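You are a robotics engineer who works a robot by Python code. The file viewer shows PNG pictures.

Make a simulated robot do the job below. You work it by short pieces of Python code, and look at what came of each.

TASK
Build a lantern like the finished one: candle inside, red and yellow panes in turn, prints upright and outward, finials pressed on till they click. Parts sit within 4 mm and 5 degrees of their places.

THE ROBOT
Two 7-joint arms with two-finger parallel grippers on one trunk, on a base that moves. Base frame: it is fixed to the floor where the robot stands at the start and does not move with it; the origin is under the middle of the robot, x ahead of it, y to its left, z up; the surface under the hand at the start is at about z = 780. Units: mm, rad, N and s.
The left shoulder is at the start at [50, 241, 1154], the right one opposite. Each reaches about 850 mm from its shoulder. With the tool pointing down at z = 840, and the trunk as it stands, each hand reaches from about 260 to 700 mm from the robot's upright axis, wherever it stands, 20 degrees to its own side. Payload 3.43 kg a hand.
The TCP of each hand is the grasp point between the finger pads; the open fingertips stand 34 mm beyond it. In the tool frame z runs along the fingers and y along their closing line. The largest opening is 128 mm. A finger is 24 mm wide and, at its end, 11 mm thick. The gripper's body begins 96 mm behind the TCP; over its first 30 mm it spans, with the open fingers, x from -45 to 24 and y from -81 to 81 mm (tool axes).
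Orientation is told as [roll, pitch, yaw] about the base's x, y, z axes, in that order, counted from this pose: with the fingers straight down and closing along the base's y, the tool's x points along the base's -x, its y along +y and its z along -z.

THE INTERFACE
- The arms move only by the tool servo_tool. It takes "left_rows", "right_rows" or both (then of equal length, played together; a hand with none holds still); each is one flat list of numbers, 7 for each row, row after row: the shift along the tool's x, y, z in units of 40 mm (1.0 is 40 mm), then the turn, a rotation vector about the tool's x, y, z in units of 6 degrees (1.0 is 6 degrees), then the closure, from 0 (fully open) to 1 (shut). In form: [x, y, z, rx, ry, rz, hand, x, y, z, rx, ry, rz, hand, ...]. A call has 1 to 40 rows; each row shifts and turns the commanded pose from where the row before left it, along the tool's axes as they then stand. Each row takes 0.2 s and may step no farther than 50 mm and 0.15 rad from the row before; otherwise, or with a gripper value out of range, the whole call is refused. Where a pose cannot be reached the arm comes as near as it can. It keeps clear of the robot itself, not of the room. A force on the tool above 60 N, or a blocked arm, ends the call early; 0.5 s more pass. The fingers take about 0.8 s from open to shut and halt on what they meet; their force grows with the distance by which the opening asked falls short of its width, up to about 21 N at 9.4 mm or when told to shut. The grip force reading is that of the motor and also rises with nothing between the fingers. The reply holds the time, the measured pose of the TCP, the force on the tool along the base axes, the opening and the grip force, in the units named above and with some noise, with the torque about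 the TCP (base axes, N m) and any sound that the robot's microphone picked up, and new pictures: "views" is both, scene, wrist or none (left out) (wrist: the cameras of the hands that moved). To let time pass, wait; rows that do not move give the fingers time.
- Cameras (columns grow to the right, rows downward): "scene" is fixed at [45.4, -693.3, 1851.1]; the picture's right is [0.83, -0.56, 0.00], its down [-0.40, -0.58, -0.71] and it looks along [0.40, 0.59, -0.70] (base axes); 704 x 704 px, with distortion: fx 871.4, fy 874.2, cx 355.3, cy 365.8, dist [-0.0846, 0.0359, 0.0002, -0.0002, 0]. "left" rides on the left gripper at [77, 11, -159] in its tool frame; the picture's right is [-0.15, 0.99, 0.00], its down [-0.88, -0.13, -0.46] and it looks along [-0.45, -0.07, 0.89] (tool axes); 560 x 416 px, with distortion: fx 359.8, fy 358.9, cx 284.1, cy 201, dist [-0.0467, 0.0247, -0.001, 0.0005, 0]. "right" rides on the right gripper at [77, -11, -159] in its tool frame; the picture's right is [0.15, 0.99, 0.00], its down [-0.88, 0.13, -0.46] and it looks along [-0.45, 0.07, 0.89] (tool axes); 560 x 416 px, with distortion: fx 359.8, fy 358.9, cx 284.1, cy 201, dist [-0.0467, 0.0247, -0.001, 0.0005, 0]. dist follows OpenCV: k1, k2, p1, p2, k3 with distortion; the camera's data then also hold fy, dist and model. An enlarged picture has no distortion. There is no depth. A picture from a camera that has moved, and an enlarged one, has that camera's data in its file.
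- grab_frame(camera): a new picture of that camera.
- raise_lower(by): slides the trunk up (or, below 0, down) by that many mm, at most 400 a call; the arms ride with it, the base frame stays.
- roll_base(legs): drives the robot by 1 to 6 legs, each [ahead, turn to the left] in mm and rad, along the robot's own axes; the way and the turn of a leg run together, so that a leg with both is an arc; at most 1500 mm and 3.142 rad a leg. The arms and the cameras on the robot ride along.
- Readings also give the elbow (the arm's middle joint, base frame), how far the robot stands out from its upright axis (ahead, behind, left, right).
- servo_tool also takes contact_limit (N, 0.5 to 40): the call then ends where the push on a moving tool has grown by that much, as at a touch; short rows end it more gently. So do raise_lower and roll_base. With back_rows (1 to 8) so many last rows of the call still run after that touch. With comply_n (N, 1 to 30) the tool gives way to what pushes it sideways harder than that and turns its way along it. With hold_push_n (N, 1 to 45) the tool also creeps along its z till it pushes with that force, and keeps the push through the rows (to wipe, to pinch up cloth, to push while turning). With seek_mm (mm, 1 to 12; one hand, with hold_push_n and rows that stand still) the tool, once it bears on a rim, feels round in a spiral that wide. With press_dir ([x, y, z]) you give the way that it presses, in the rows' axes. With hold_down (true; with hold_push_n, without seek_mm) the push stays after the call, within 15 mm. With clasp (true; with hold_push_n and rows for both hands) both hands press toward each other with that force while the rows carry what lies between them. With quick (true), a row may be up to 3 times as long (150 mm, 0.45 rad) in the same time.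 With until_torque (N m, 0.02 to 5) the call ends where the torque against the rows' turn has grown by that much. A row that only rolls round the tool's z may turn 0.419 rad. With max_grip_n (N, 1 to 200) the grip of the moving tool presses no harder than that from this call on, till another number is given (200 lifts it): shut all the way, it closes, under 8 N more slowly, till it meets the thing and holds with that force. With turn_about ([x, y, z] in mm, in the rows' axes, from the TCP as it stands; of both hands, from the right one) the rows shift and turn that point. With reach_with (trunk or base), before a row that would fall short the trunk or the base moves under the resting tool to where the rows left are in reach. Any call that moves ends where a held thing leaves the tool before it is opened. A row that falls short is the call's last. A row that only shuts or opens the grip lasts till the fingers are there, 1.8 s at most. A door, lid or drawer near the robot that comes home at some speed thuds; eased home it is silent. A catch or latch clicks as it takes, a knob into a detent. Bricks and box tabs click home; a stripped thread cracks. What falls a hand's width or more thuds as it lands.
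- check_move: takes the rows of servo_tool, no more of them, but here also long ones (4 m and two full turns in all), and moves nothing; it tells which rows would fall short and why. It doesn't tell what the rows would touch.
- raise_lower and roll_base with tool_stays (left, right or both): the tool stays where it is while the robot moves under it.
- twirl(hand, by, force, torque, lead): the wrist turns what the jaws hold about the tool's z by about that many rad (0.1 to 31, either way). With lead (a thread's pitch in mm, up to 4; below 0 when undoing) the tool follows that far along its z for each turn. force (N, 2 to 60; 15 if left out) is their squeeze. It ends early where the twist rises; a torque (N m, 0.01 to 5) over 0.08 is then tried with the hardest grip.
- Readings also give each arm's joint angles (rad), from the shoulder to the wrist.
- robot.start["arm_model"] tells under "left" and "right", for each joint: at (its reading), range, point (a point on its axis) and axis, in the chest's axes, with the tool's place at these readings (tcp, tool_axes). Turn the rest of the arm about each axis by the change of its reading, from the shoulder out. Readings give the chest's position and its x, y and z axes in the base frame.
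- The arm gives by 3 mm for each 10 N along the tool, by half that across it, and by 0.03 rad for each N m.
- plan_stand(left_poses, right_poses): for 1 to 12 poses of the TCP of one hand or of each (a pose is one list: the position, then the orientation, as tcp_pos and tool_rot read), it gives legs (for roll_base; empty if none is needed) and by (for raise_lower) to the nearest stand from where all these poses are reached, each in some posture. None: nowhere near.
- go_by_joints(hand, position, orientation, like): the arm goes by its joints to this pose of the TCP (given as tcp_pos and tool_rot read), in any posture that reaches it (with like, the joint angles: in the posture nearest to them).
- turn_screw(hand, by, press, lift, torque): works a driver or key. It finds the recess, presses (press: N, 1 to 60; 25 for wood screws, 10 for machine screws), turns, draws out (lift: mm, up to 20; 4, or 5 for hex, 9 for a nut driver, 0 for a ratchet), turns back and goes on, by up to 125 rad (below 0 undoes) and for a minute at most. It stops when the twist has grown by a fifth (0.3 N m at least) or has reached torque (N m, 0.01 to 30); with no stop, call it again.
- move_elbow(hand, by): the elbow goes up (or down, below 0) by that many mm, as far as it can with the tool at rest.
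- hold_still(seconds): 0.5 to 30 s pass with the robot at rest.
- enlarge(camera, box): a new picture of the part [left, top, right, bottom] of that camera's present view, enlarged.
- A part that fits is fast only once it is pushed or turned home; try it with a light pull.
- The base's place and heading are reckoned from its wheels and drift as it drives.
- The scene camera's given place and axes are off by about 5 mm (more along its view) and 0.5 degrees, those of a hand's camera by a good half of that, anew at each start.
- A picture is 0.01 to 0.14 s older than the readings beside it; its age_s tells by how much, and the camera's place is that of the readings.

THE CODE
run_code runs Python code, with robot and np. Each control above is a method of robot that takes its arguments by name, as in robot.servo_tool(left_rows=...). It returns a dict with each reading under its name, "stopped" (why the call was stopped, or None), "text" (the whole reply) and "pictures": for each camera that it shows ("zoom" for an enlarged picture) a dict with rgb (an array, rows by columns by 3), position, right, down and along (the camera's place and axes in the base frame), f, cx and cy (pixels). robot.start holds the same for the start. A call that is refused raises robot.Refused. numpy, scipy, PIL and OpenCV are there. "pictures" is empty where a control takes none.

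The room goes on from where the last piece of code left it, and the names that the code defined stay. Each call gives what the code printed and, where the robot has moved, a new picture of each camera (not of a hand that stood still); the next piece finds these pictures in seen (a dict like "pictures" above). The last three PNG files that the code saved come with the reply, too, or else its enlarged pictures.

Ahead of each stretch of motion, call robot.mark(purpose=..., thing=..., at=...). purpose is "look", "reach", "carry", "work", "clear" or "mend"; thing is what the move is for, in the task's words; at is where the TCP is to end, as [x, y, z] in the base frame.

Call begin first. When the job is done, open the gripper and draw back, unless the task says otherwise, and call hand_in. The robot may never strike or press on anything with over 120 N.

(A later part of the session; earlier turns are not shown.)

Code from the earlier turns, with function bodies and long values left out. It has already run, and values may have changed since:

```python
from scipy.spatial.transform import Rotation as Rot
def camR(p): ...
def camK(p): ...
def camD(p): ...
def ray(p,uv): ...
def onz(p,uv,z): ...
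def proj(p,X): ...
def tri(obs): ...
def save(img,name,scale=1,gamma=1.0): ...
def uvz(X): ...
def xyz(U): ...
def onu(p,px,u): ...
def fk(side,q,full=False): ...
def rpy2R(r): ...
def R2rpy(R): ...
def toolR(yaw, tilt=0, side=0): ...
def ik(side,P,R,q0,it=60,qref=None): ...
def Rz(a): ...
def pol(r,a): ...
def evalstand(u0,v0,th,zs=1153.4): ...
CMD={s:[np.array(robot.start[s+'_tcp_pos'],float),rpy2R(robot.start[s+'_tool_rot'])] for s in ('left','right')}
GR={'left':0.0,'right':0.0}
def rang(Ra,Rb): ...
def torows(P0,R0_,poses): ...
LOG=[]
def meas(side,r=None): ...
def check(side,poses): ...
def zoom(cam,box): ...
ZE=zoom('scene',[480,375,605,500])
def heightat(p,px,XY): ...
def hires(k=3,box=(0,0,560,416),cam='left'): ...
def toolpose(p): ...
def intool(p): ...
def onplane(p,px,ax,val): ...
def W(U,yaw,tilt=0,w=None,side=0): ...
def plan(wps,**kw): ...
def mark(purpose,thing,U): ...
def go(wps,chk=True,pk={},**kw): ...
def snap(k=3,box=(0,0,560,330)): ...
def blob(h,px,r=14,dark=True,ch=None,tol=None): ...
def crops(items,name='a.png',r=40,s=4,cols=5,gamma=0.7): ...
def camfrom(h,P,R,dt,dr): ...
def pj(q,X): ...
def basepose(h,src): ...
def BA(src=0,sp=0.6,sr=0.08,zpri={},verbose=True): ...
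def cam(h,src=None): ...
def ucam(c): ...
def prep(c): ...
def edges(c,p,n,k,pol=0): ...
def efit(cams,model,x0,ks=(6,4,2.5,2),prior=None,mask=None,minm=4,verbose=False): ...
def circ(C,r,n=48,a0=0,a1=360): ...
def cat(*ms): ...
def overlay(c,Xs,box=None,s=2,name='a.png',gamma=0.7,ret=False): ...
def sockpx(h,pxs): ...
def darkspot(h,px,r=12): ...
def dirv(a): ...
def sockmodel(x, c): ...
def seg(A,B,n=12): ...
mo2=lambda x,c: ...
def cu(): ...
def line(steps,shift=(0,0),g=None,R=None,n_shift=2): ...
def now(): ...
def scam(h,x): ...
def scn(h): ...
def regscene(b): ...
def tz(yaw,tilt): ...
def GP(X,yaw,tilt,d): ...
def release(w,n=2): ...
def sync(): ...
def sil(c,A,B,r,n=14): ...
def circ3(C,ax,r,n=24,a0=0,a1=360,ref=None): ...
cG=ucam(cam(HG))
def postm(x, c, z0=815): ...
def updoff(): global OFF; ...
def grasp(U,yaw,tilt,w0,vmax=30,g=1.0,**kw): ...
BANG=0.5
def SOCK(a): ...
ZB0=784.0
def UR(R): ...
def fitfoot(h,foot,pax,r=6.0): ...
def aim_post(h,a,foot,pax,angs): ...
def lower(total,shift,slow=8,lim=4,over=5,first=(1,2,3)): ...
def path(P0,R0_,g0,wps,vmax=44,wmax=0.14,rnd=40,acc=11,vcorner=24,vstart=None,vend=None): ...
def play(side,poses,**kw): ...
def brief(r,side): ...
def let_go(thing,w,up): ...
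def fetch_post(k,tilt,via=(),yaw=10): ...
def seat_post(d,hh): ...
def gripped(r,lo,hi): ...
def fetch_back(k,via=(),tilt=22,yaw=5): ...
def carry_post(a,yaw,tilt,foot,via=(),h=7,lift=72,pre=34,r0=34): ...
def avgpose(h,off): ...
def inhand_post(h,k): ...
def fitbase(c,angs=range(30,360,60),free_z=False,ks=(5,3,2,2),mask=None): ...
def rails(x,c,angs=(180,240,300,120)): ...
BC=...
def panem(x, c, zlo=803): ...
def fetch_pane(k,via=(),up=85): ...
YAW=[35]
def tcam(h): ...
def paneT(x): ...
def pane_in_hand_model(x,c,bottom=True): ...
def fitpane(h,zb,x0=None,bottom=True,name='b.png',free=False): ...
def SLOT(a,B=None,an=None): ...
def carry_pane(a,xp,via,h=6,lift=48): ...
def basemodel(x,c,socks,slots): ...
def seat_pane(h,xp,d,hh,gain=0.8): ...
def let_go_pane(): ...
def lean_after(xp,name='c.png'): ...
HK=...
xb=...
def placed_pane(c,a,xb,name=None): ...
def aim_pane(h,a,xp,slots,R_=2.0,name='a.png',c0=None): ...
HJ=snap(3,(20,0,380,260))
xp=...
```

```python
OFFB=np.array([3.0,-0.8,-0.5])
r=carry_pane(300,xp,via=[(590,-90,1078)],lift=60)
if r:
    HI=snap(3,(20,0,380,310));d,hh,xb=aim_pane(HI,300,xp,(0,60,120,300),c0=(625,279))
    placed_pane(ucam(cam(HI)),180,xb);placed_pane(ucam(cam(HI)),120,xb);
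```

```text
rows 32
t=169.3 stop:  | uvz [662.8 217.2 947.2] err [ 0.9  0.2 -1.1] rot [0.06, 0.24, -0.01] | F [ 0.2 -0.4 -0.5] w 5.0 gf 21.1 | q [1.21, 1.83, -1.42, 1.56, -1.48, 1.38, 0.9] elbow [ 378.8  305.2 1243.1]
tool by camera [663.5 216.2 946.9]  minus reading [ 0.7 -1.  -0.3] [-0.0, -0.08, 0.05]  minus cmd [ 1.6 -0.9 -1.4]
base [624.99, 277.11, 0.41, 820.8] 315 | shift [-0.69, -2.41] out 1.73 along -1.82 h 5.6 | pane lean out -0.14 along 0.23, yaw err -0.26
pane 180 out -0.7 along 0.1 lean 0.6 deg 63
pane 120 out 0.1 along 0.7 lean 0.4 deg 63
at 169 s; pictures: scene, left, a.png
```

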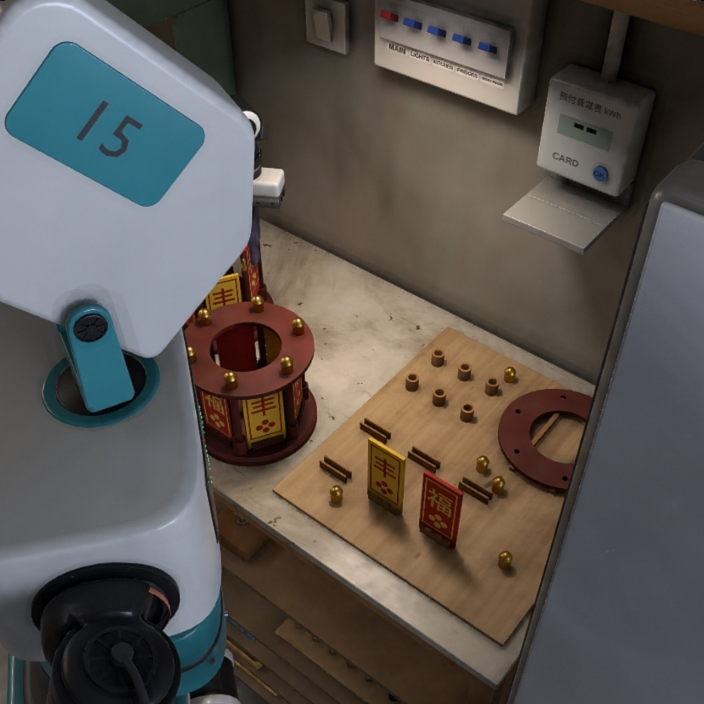

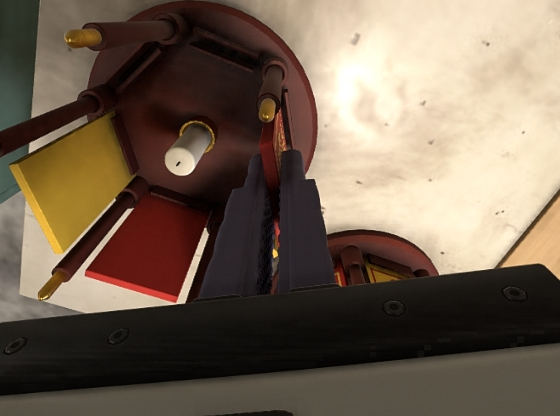

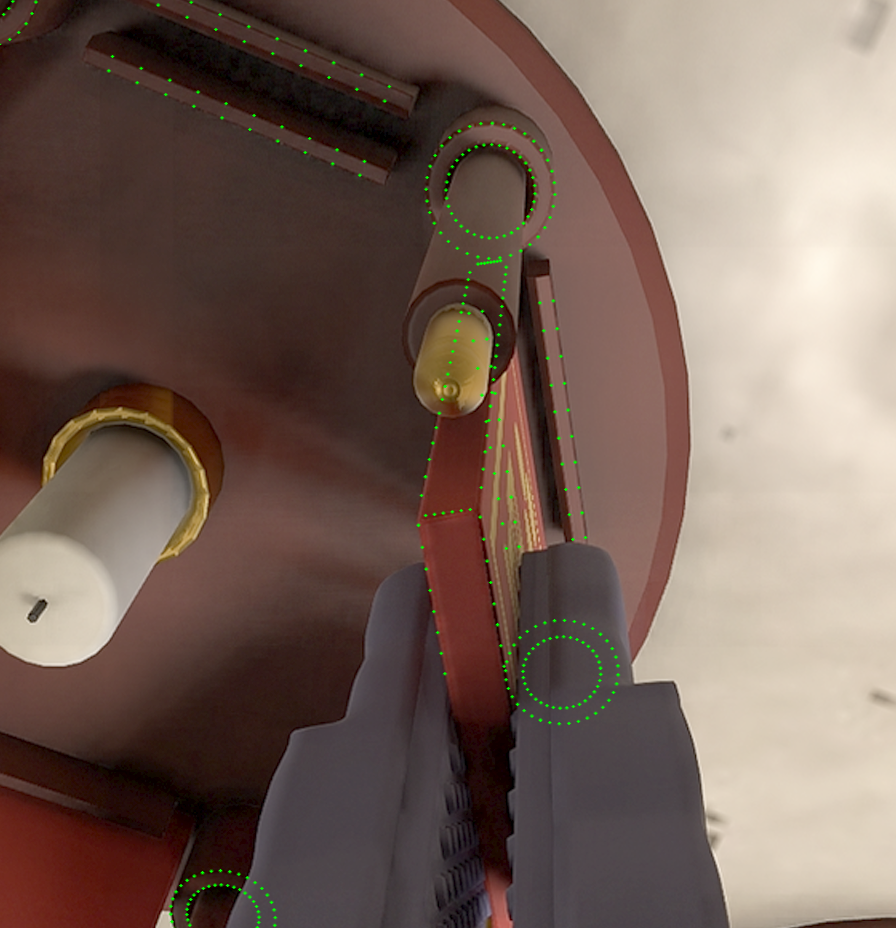

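```python
if seat_pane(HI,xp,d,hh):
    let_go_pane()
    if lean_after(xp):
        OFFP=np.array([1.5,-2.2,-0.2])
        r=fetch_pane('FM',via=[(625,0,1020)])
        if gripped(r,4,7):
            HH=snap(3,(187,60,373,198));Pg,Rg=avgpose(HH,OFFP);xp=fitpane(HH,Pg[2]-ZB0)
```

```text
t=172.6 stop: stopped in row 14 (left hand): the force on the tool changed by as much as was asked; the commanded pose now l | uvz [661.6 215.6 911.8] err [0.7 1.4 0. ] rot [-0.13, 0.37, -0.01] | F [ 0.1 -0.3  0.9] w 5.0 gf 21.0 | q [1.17, 1.8, -1.49, 1.55, -1.47, 1.26, 0.91] elbow [ 388.3  301.5 1240.8]
turned [0.19, -0.13, 0.0] went down 35.8 of expected 35.4 [663.2 213.6 911.1]
t=174.1 stop:  | uvz [661.5 215.7 911.8] err [0.6 1.5 0. ] rot [-0.13, 0.37, -0.01] | F [ 0.5 -0.8  0.3] w 23.8 gf 0.0 | q [1.17, 1.8, -1.49, 1.55, -1.47, 1.26, 0.91] elbow [ 388.3  301.5 1240.8]
lean after release (deg) [-0.21, 0.12, -0.26] 25
rows 27
t=180.3 stop:  | uvz [ 481.5 -224.4  907. ] err [ 2.4 -1.7  1.8] rot [-0.18, 0.69, 0.03] | F [-2.4  0.7 -0.1] w 5.4 gf 21.6 | q [1.16, 0.82, -1.34, 2.04, -1.84, 1.62, 0.26] elbow [ 540.5   71.2 1131.9]
tool by camera [ 481.7 -225.1  907.2]  minus reading [ 0.2 -0.7  0.2] [-0.01, 0.01, 0.12]  minus cmd [ 2.6 -2.4  2. ]
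pane in hand [-1.58, 0.18, 122.05, -0.27, -0.51, 0.28, 2.89] 65 of 70
at 180 s; pictures: scene, left, c.png, b.png
```

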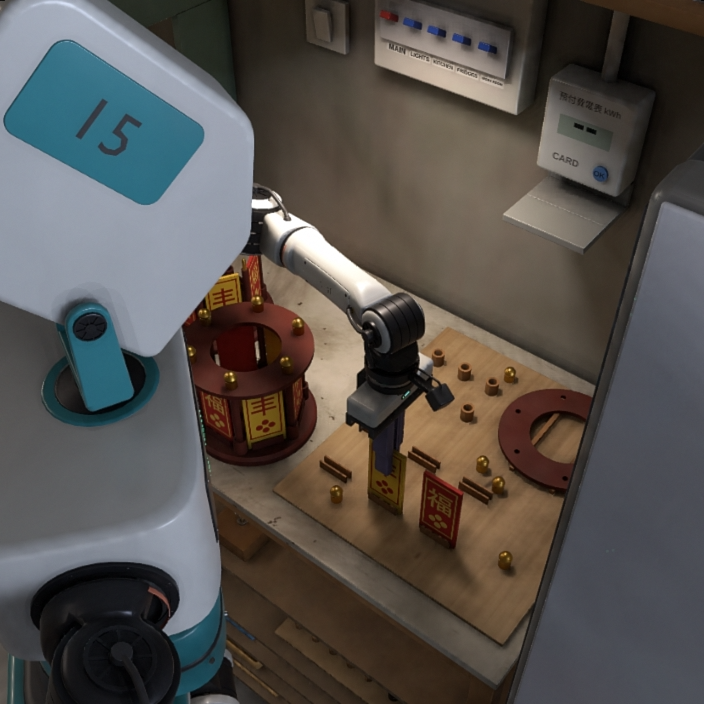

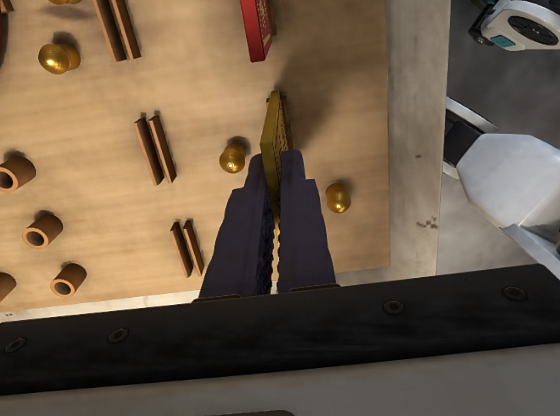

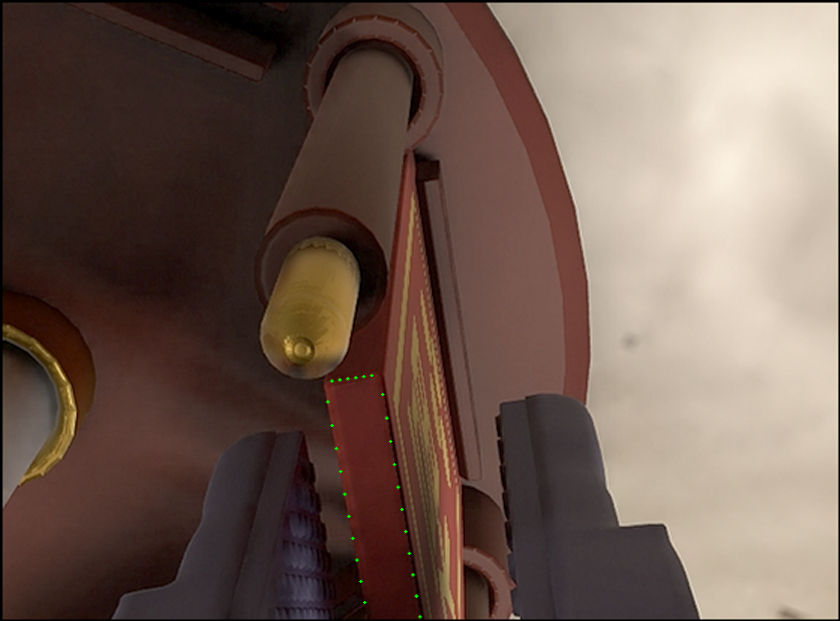

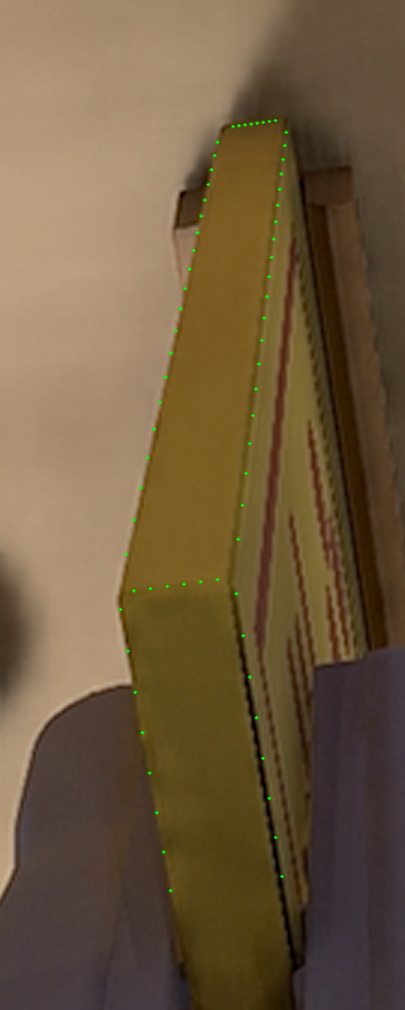

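```python
def avgpose(h,off):
    P,R=toolpose(h);U=0.4*uvz(P)+0.4*uvz(h['meas'][0])+0.2*(uvz(h['cmd'][0])+off)
    return U,UR(Rot.from_matrix(np.array([R,h['meas'][1]])).mean().as_matrix())
xp=fitpane(HH,123.2)
CMD['left'][1]=Rot.from_rotvec(np.radians(xyz([-0.03,0.28,0.08]))).as_matrix()@CMD['left'][1]
OFFB=np.array([3.0,1.8,-0.5])
r=carry_pane(0,xp,via=[(620,-60,1078)],lift=60)
if r:
    HI=snap(3,(20,0,380,310));d,hh,xb=aim_pane(HI,0,xp,(0,60),c0=(625.5,277))
    placed_pane(ucam(cam(HI)),180,xb);placed_pane(ucam(cam(HI)),240,xb);
```

```text
pane in hand [1.07, 1.08, 123.2, -0.81, 0.96, 0.41, 2.8] 66 of 70
rows 37
t=188.1 stop:  | uvz [697.9 277.1 952.2] err [ 1.1 -0.1  1.2] rot [0.0, -0.29, -0.02] | F [-0.4  0.1 -0.2] w 5.5 gf 21.0 | q [1.18, 1.76, -1.38, 1.25, -1.44, 1.41, 1.7] elbow [ 399.4  293.9 1233.5]
tool by camera [699.6 275.8 950.2]  minus reading [ 1.7 -1.3 -2. ] [0.07, -0.06, 0.01]  minus cmd [ 2.8 -1.4 -0.8]
base [626.58, 276.49, 0.47, 819.55] 263 | shift [-1.24, 0.09] out -1.24 along 0.10 h 7.5 | pane lean out -1.16 along -1.02, yaw err -0.39
pane 180 out -0.0 along 0.0 lean 0.2 deg 47
pane 240 out -0.7 along -0.2 lean 0.8 deg 62
at 188 s; pictures: scene, left, b.png, a.png
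```

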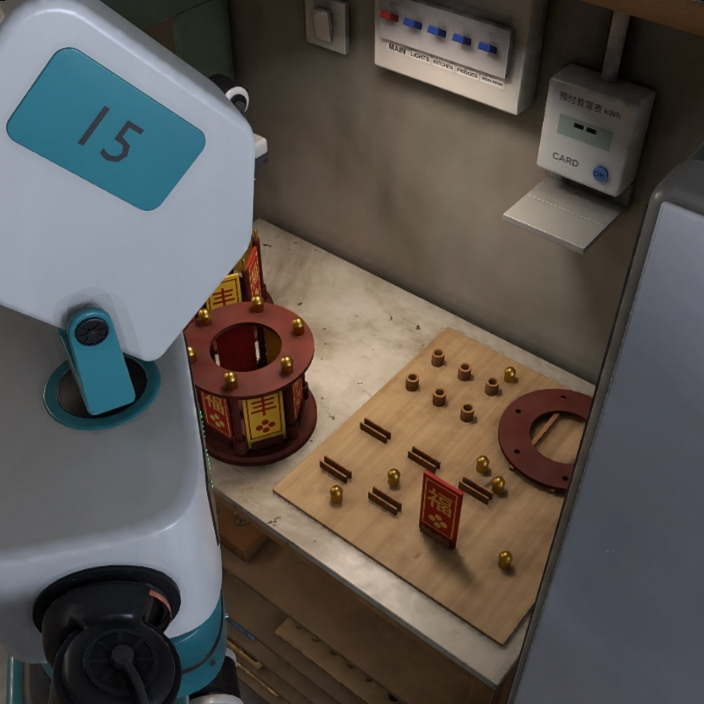

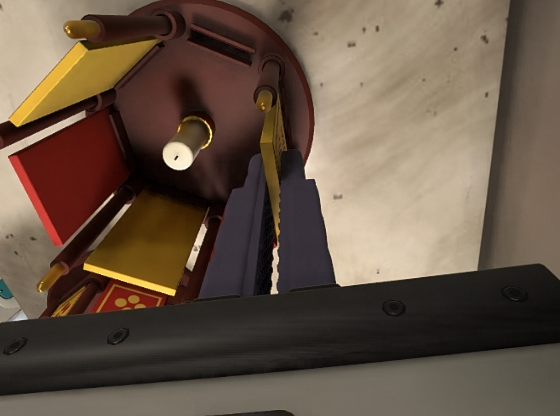

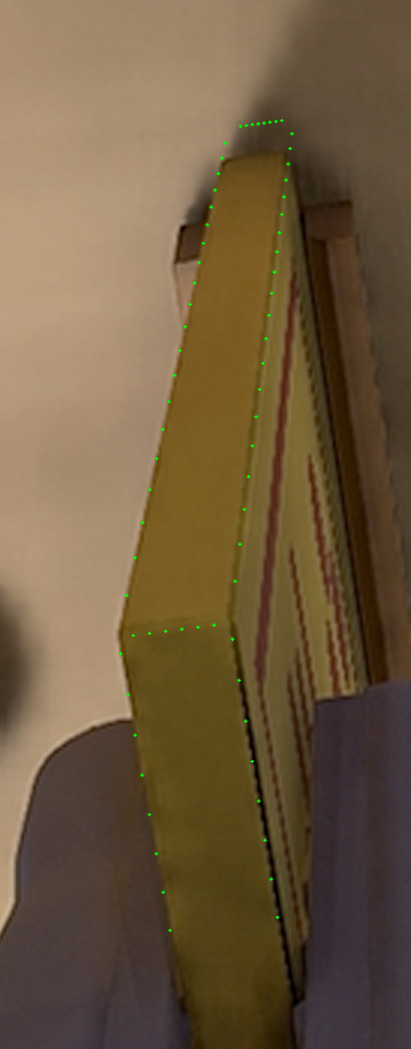

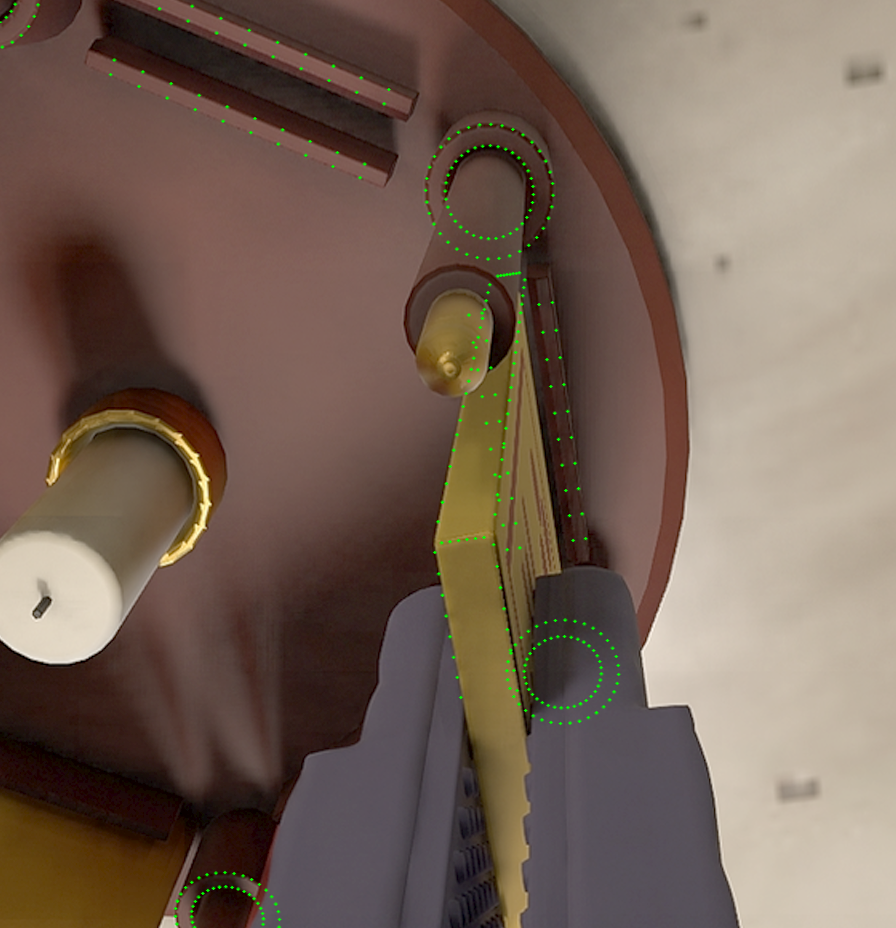

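```python
xp=fitpane(HH,123.2,x0=[-1.75,0.15,123.2,-0.27,-0.3,0.28,2.89])
d,hh,xb=aim_pane(HI,0,xp,(0,60),c0=xb[:2],R_=0.8)
```

```text
pane in hand [-1.77, 0.28, 123.19, -0.31, -0.26, -0.12, 2.92] 64 of 70
base [626.58, 276.49, 0.47, 819.55] 263 | shift [-0.47, 2.94] out -0.44 along 2.94 h 7.5 | pane lean out -0.65 along 0.20, yaw err 0.14
at 188 s; pictures: b.png, a.png
```

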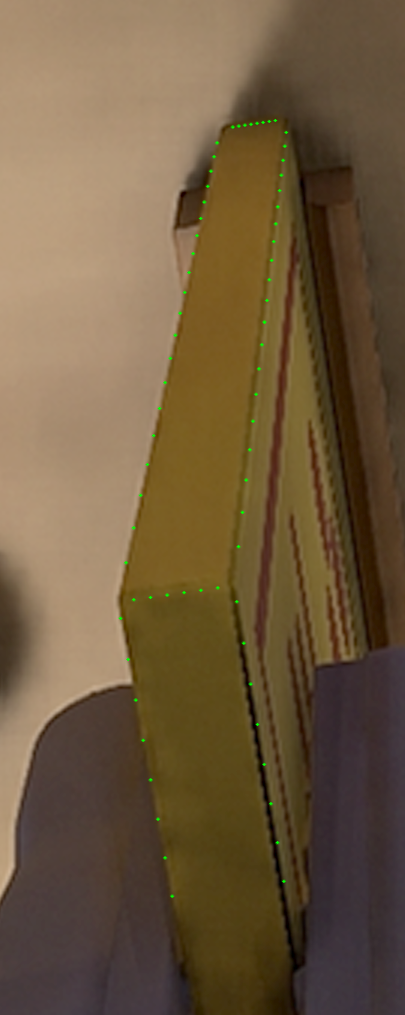

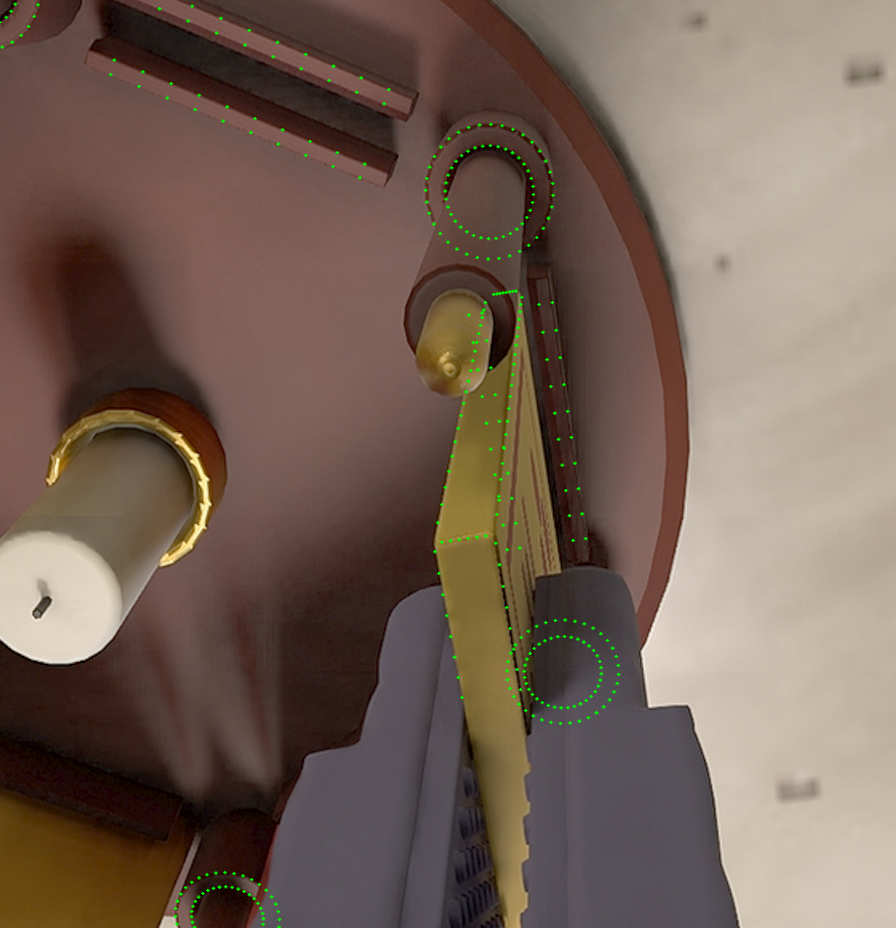

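```python
def fitpane(h,zb,x0=None,bottom=True,name='b.png',free=False):
    c=tcam(h);best=None
    for dx in ((0,-1.2,1.2,-2.4,2.4) if x0 is None else (0,)):
        xi=np.array([dx,0.1,zb,-0.25,-0.25,0.1,2.88]) if x0 is None else np.array(x0)
        x,n=efit([c],lambda x,c:pane_in_hand_model(x,c,bottom),xi,ks=(5,3,2,2),minm=2.5,prior=lambda x:[(x[2]-zb)*3,x[5]*1.0,(x[6]-2.88)*10])
        sc_=n-8*abs(x[4]+0.25)-8*abs(x[3]+0.25)
        if best is None or sc_>best[2]: best=(x,n,sc_)
    x,n,_=best;X=pane_in_hand_model(x,c,bottom)[0];overlay(c,[X],s=3,name=name);print('pane in hand',np.round(x,2).tolist(),n,'of',len(X));return x
def check(side,poses):
    if len(poses)>40: poses=poses[::-1][::2][::-1]
    return robot.check_move(**{side+'_rows':torows(*CMD[side],poses)})['text']
if seat_pane(HI,xp,d,hh):
    let_go_pane()
    if lean_after(xp):
        OFFP=np.array([1.5,-2.2,0.3])
        r=fetch_pane('FR',via=[(630,-20,1020)])
        if gripped(r,4,7):
            HH=snap(3,(187,60,373,198));Pg,Rg=avgpose(HH,OFFP);xp=fitpane(HH,Pg[2]-ZB0);HL=snap(3,(0,0,560,300))
```

```text
t=191.4 stop: stopped in row 14 (left hand): the force on the tool changed by as much as was asked; the commanded pose now l | uvz [699.5 279.5 916.2] err [ 2.1 -0.2  0. ] rot [-0.07, -0.21, -0.02] | F [-0.  -0.5  0.5] w 5.5 gf 21.4 | q [1.13, 1.73, -1.45, 1.2, -1.39, 1.31, 1.68] elbow [ 409.7  289.2 1229.6]
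turned [0.18, 0.5, -0.0] went down 36.4 of expected 37.3 [700.1 278.2 913.9]
t=193.0 stop:  | uvz [699.3 279.8 916.2] err [1.8 0.1 0. ] rot [-0.07, -0.21, -0.02] | F [ 0.3 -0.6 -0.3] w 23.6 gf 0.1 | q [1.13, 1.73, -1.45, 1.2, -1.39, 1.31, 1.68] elbow [ 406.2  292.1 1226.4]
lean after release (deg) [-0.15, 0.02, 0.08] 27
rows 34
t=200.6 stop:  | uvz [ 481.7 -317.9  902.3] err [ 1.8 -0.1 -2.4] rot [-0.23, 0.17, 0.09] | F [-2.7 -0.3  0.1] w 5.2 gf 21.2 | q [1.22, 0.52, -1.37, 1.73, -1.87, 1.64, 0.26] elbow [ 536.5  -21.6 1124.9]
tool by camera [ 480.6 -319.   902.6]  minus reading [-1.1 -1.1  0.3] [0.09, -0.0, 0.03]  minus cmd [ 0.7 -1.2 -2.1]
pane in hand [-1.5, 0.34, 118.94, -0.32, -0.11, -0.05, 2.93] 68 of 70
tool by camera [ 480.6 -319.   902.6]  minus reading [-1.1 -1.1  0.3] [0.09, -0.0, 0.03]  minus cmd [ 0.7 -1.2 -2.1]
at 201 s; pictures: scene, left, c.png, b.png
```

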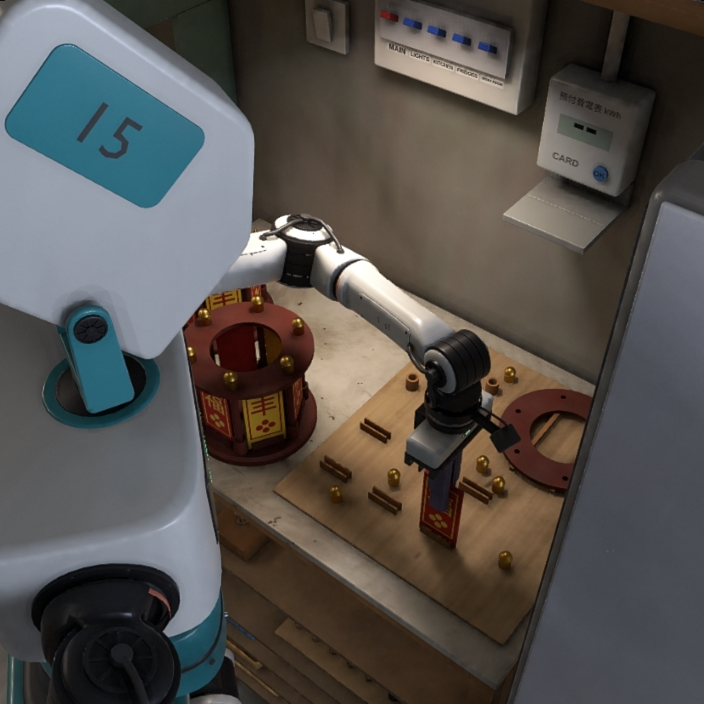

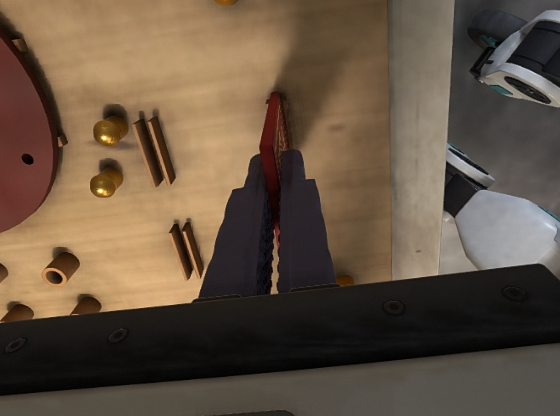

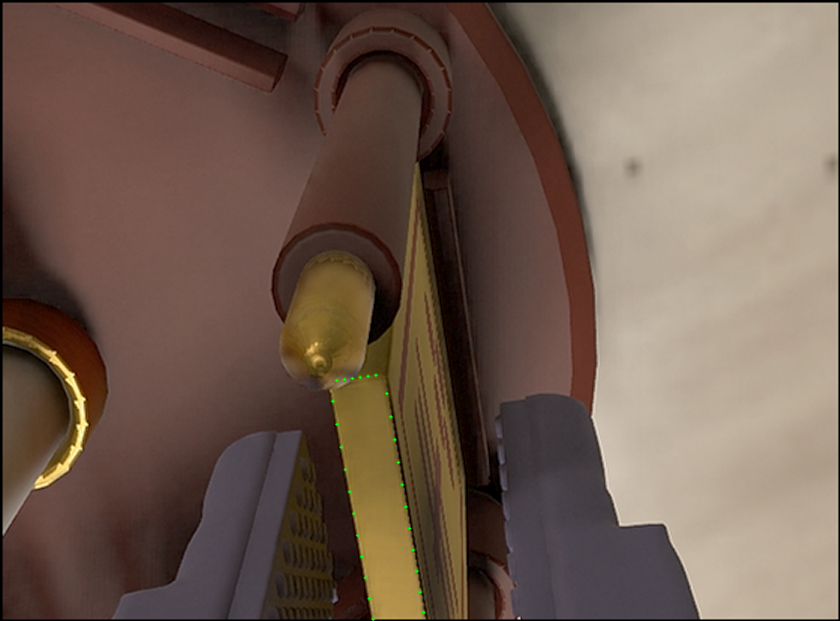

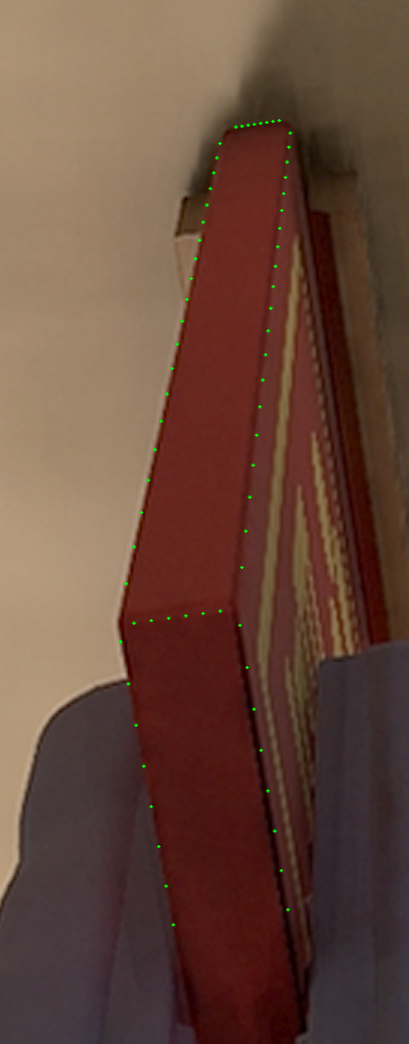

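```python
xp[1]=0.12;xp[3]=-0.23
def carry_pane2(a,xp,via,h=6,lift=55):
    yaw=(a-90)%360+BANG;Rt=toolR(yaw);T=SLOT(a)+[0,0,h]-Rt@np.array(xp[:3])-OFFB;U=cu();y0=YAW[0];top=np.array([T[0],T[1],1106.])
    mark('carry','pane',T)
    wps=[W(U+[0,0,30],y0),W(U+[0,0,lift+15],y0+15),W(via,y0+0.45*(yaw-y0)),W(top,yaw),W(T,yaw)]
    pp=plan(wps,rnd=[5,24,60,26],vstart=(13,16),vend=(26,140),vcorner=22,wmax=0.148,vmax=46);t=check('left',pp)
    if 'every row is in reach' not in t: print('NOT MOVED',t);return None
    print('rows',len(pp))
    if len(pp)>40:
        pp=plan(wps[:3]+[W(top-[0,0,18],yaw)],rnd=[5,24,60],vstart=(13,16),wmax=0.148,vmax=46);r=play('left',pp)
        pp=plan([W(T,yaw)],vmax=26)
    YAW[0]=yaw;return play('left',pp)
OFFB=np.array([2.8,0.5,0.0])
r=carry_pane2(60,xp,via=(615,-90,1080))
if r:
    HI=snap(3,(20,0,380,310));d,hh,xb=aim_pane(HI,60,xp,(60,120),c0=(626.5,277))
    placed_pane(ucam(cam(HI)),240,xb);placed_pane(ucam(cam(HI)),300,xb);
```

```text
rows 42
t=208.1 stop:  | uvz [ 661.1  342.2 1085.9] err [ 1.7 -1.4 -2.1] rot [-0.14, -0.25, 0.2] | F [-0.4 -0.2 -0.3] w 5.4 gf 21.3 | q [1.28, 1.87, -1.05, 1.15, -1.59, 1.82, 2.58] elbow [ 371.5  307.1 1244.3]
t=210.2 stop:  | uvz [660.9 342.3 942.4] err [ 1.5 -1.3 -3.8] rot [-0.14, -0.25, 0.08] | F [ 0.3 -0.2 -0.1] w 5.4 gf 20.9 | q [1.28, 1.88, -1.55, 1.21, -1.4, 1.36, 2.59] elbow [ 370.1  310.5 1239.4]
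tool by camera [663.2 343.5 942.9]  minus reading [2.3 1.2 0.5] [0.05, -0.1, 0.11]  minus cmd [ 3.9 -0.1 -3.4]
base [628.99, 278.3, 0.4, 821.16] 211 | shift [0.02, -0.35] out -0.30 along -0.19 h 2.8 | pane lean out -0.32 along 0.46, yaw err 0.34
pane 240 out -0.2 along -0.2 lean 0.4 deg 57
pane 300 out -0.2 along -0.1 lean 0.6 deg 59
at 210 s; pictures: scene, left, a.png
```

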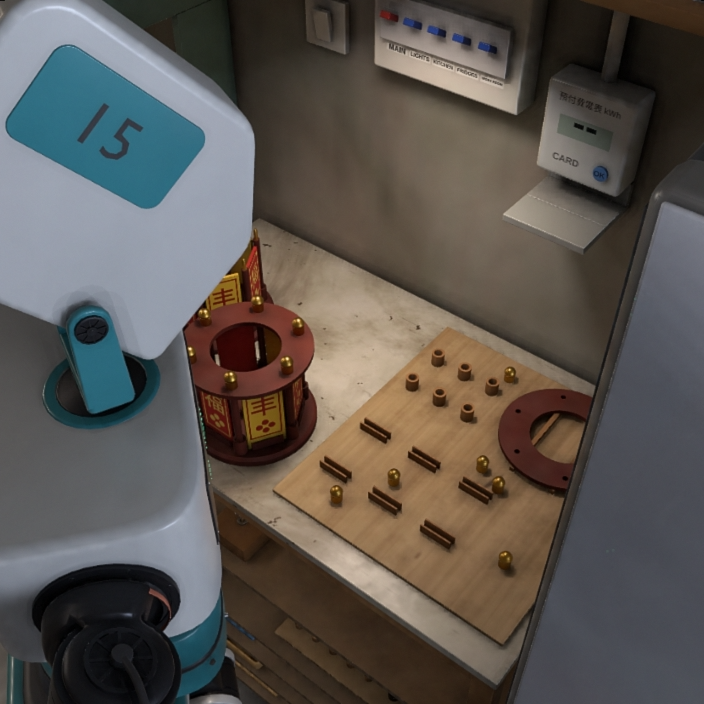

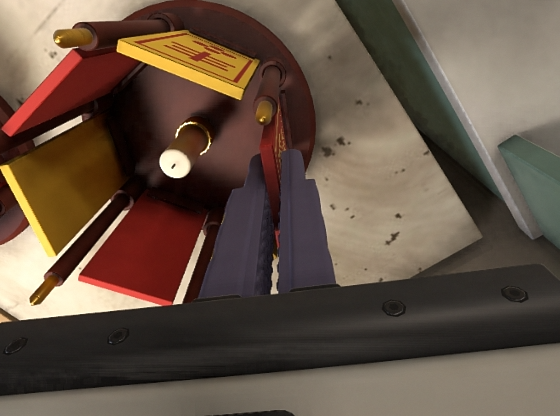

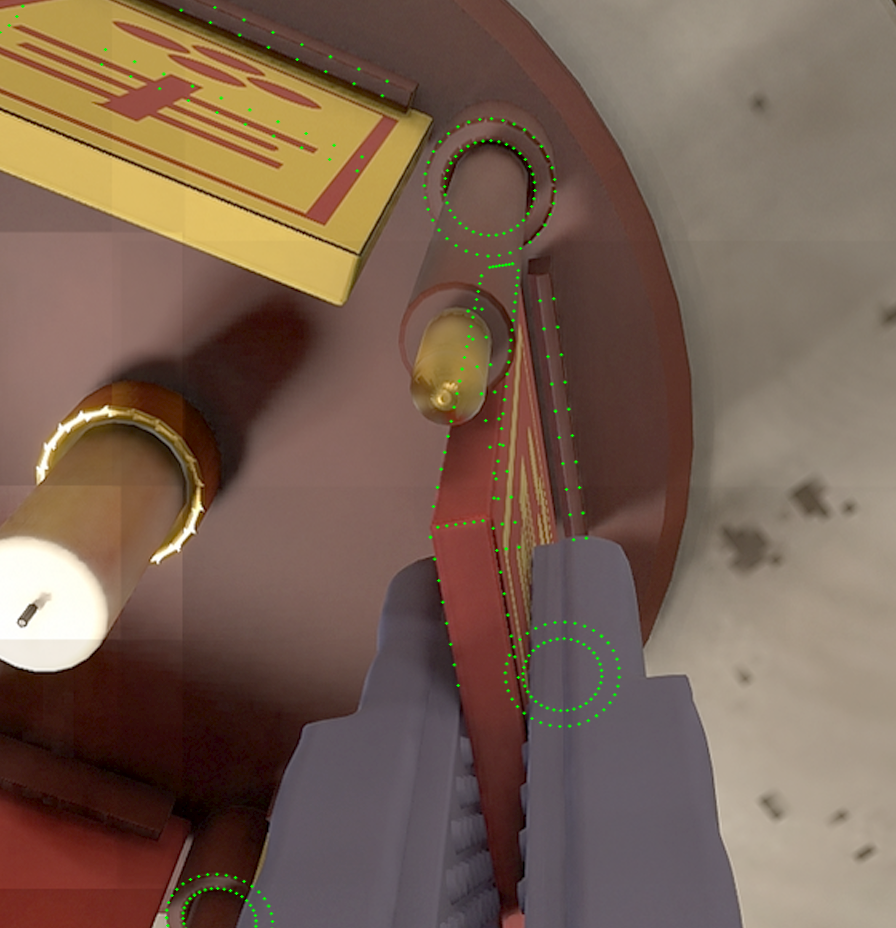

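```python
HP=[HI]
if seat_pane(HI,xp,d,hh):
    let_go_pane();lean_after(xp)
def ringm(x,c,side=True):  # u,v,top z,angle,R outer,R inner,r hole,R holes,thickness
    C=np.array(x[:3]);ms=[circ(C,x[4],90),circ(C,x[5],60)]+[circ(C+x[7]*dirv(a+x[3]),x[6],14) for a in range(30,360,60)]
    if side:
        X,T=circ(C-[0,0,x[8]],x[4],90);nrm=X-(C-[0,0,x[8]]);vis=((c['position']-X)*nrm).sum(1)>0;X=X.copy();X[~vis]+=[0,0,-5000.];ms.append((X,T))
        X,T=circ(C-[0,0,x[8]],x[5],60);nrm=(C-[0,0,x[8]])-X;vis=((c['position']-X)*nrm).sum(1)>0;X=X.copy();X[~vis]+=[0,0,-5000.];ms.append((X,T))
    return cat(*ms)
cK=ucam(cam(HK));cZE=scn(ZE)
for c in (cG,cK,cZE):
    x,n=max([efit([c],lambda x,c:ringm([x[0],x[1],800.7,x[2],x[3],x[4],x[5],85,0],c,False),[752+du,-372.5+dv,0.4,110,ri,4.7],ks=(8,5,3,2)) for du in (-1.5,1.5) for dv in (-1.5,1.5) for ri in (54,56,58)],key=lambda t:t[1]);print(np.round(x,2).tolist(),n)
xr,n=efit([cZE,cG],ringm,[x[0],x[1],800.7,x[2],x[3],x[4],x[5],85,7],ks=(5,3,2,2));print(np.round(xr,2).tolist(),n)
overlay(cZE,[ringm(xr,cZE)[0]],box=(80,60,640,680),s=1.8,gamma=0.6);overlay(cK,[ringm(xr,cK)[0]],box=(0,0,760,900),s=1.3,name='b.png',gamma=0.6)
```

```text
t=213.4 stop: stopped in row 13 (left hand): the force on the tool changed by as much as was asked; the commanded pose now l | uvz [662.2 343.7 911.9] err [1.9 0.4 0. ] rot [-0.09, -0.02, 0.14] | F [ 0.5 -0.7  0.8] w 5.4 gf 21.2 | q [1.26, 1.84, -1.64, 1.18, -1.34, 1.27, 2.57] elbow [ 378.5  306.4 1233.9]
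turned [-0.02, 0.41, 0.0] went down 33.8 of expected 32.6 [662.6 340.9 909.1]
t=214.9 stop:  | uvz [662.2 343.7 911.9] err [1.9 0.4 0. ] rot [-0.09, -0.02, 0.14] | F [ 0.4 -0.8 -0.3] w 23.8 gf 0.2 | q [1.26, 1.84, -1.64, 1.18, -1.34, 1.27, 2.57] elbow [ 378.5  306.4 1233.9]
lean after release (deg) [2.79, 0.08, -0.42] 18
[753.15, -373.25, 0.45, 110.99, 55.14, 4.48] 84
[750.26, -372.09, 0.44, 110.05, 54.88, 4.57] 87
[751.17, -372.71, 0.48, 109.85, 54.73, 4.5] 101
[750.91, -372.66, 800.92, 0.44, 109.51, 54.64, 4.51, 84.65, 8.03] 158
at 215 s; pictures: scene, left, c.png, a.png, b.png
```

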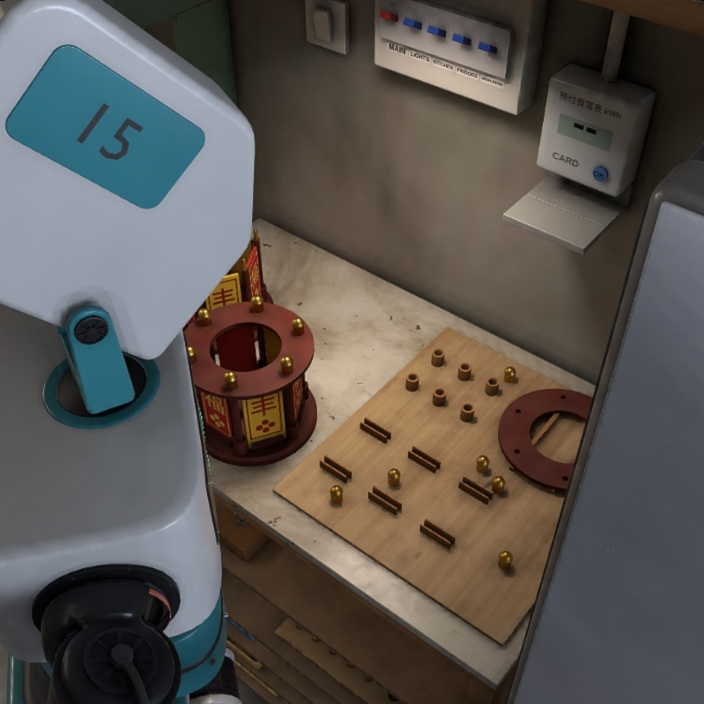

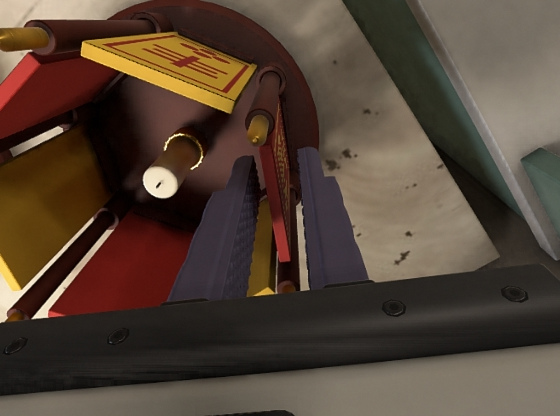

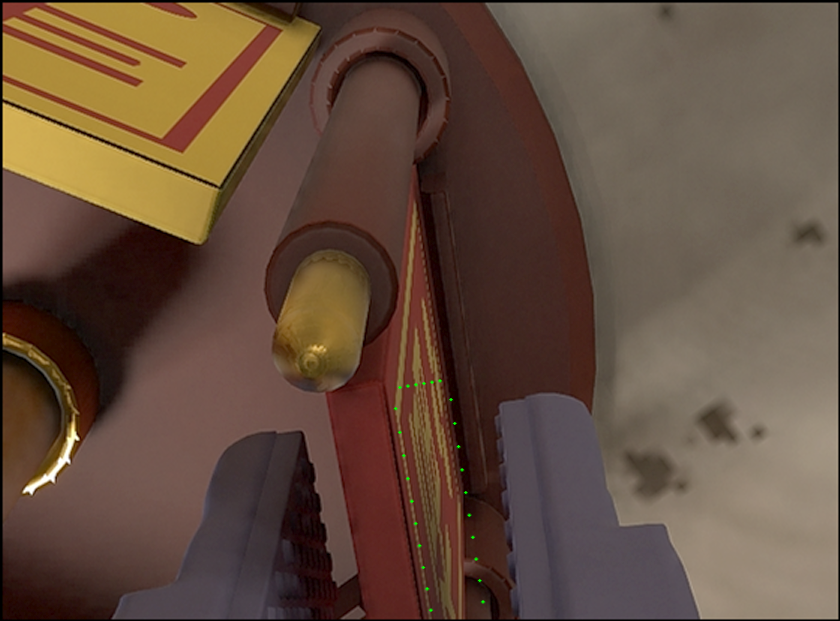

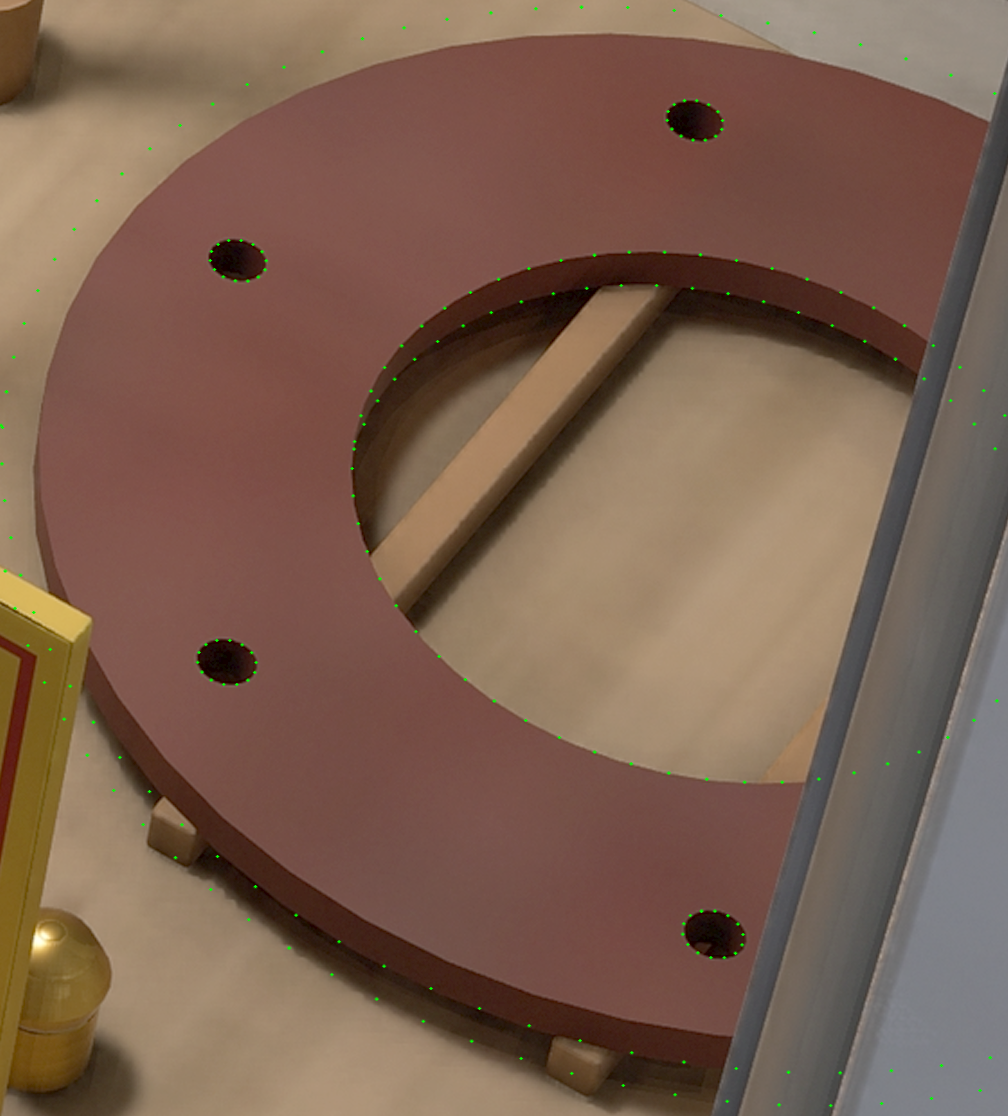

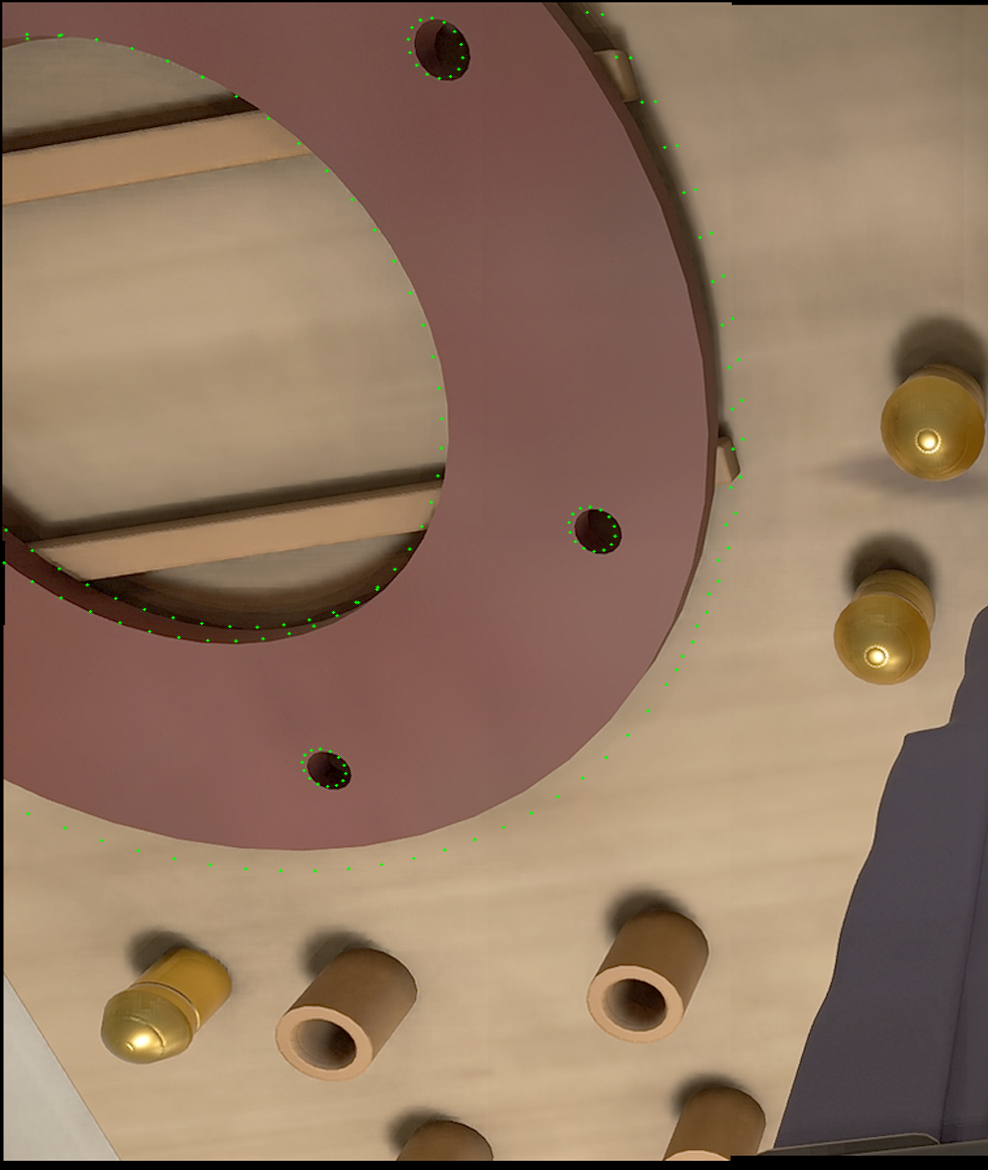

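```python
xr,n=max([efit([cZE],lambda x,c:ringm([x[0],x[1],800.7,x[2],x[3],x[4],4.5,85,8],c),[751,-372.6,0.45,ro,55],ks=(5,3,2,2)) for ro in (103,104,105,106)],key=lambda t:t[1]);print(np.round(xr,2).tolist(),n)
RO,RI=xr[3],xr[4];RC=np.array([xr[0],xr[1],800.7])
ZF=zoom('scene',[320,440,520,580]);cZF=scn(ZF);ZG=zoom('scene',[460,440,540,520]);ZH=zoom('scene',[480,345,540,405])
save(ZF['rgb'],'a.png',1.4,0.7);save(ZG['rgb'],'b.png',1.4,0.7)
BOX={'shelf':([773,-330,1116],[910,-195,1136]),'meter':([832,-330,1136],[910,-190,1340]),'fuse':([825,-170,1235],[910,220,1460]),'fridge':([320,-1200,0],[910,-540,1800]),'wall':([905,-1000,0],[1000,1000,2000]),'pillar':([780,425,820],[910,600,1500])}
def hand_spheres(P,R):
    S=[(P+R@[x,y,z],8) for x in (-37,16) for y in (-73,-35,0,35,73) for z in (-104,-125,-150)]+[(P+R@[85,11,-172],32),(P+R@[0,0,-236],64),(P+R@[0,0,-180],48)]
    return S
def clearance(pp):
    out={}
    for P,R,g in pp:
        for C,r_ in hand_spheres(P,R):
            U=uvz(C)
            for k,(lo,hi) in BOX.items():
                dd=np.linalg.norm(np.maximum(np.maximum(np.array(lo)-U,U-np.array(hi)),0))-r_;out[k]=min(out.get(k,1e9),round(float(dd)))
    return out
TR=-12;YR=90.45
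GRING=np.array([RC[0]-(RO+53.5)/2,RC[1]+5.4,822.4]);print(GRING)
U=cu();OFFP=np.array([1.5,-1.0,-0.8])
wps=[(xyz(U+[0,0,90]),CMD['left'][1],GR['left']),W([650,150,1010],245,-4,40),W([630,-60,1000],170,-8,55),W([640,-290,940],105,-12,62),W(GRING-OFFP+[0,0,50],YR,TR,63)]
pp=plan(wps,rnd=[28,60,60,60],wmax=0.148,vmax=46);print(len(pp),clearance(pp),check('left',pp))
```

```text
[751.11, -372.61, 0.48, 103.49, 54.67] 174
[ 672.6 -367.2  822.4]
38 {'shelf': 39, 'meter': 100, 'fuse': 100, 'fridge': 94, 'wall': 153, 'pillar': 54} every row is in reach
at 215 s; pictures: scene, a.png, b.png
```

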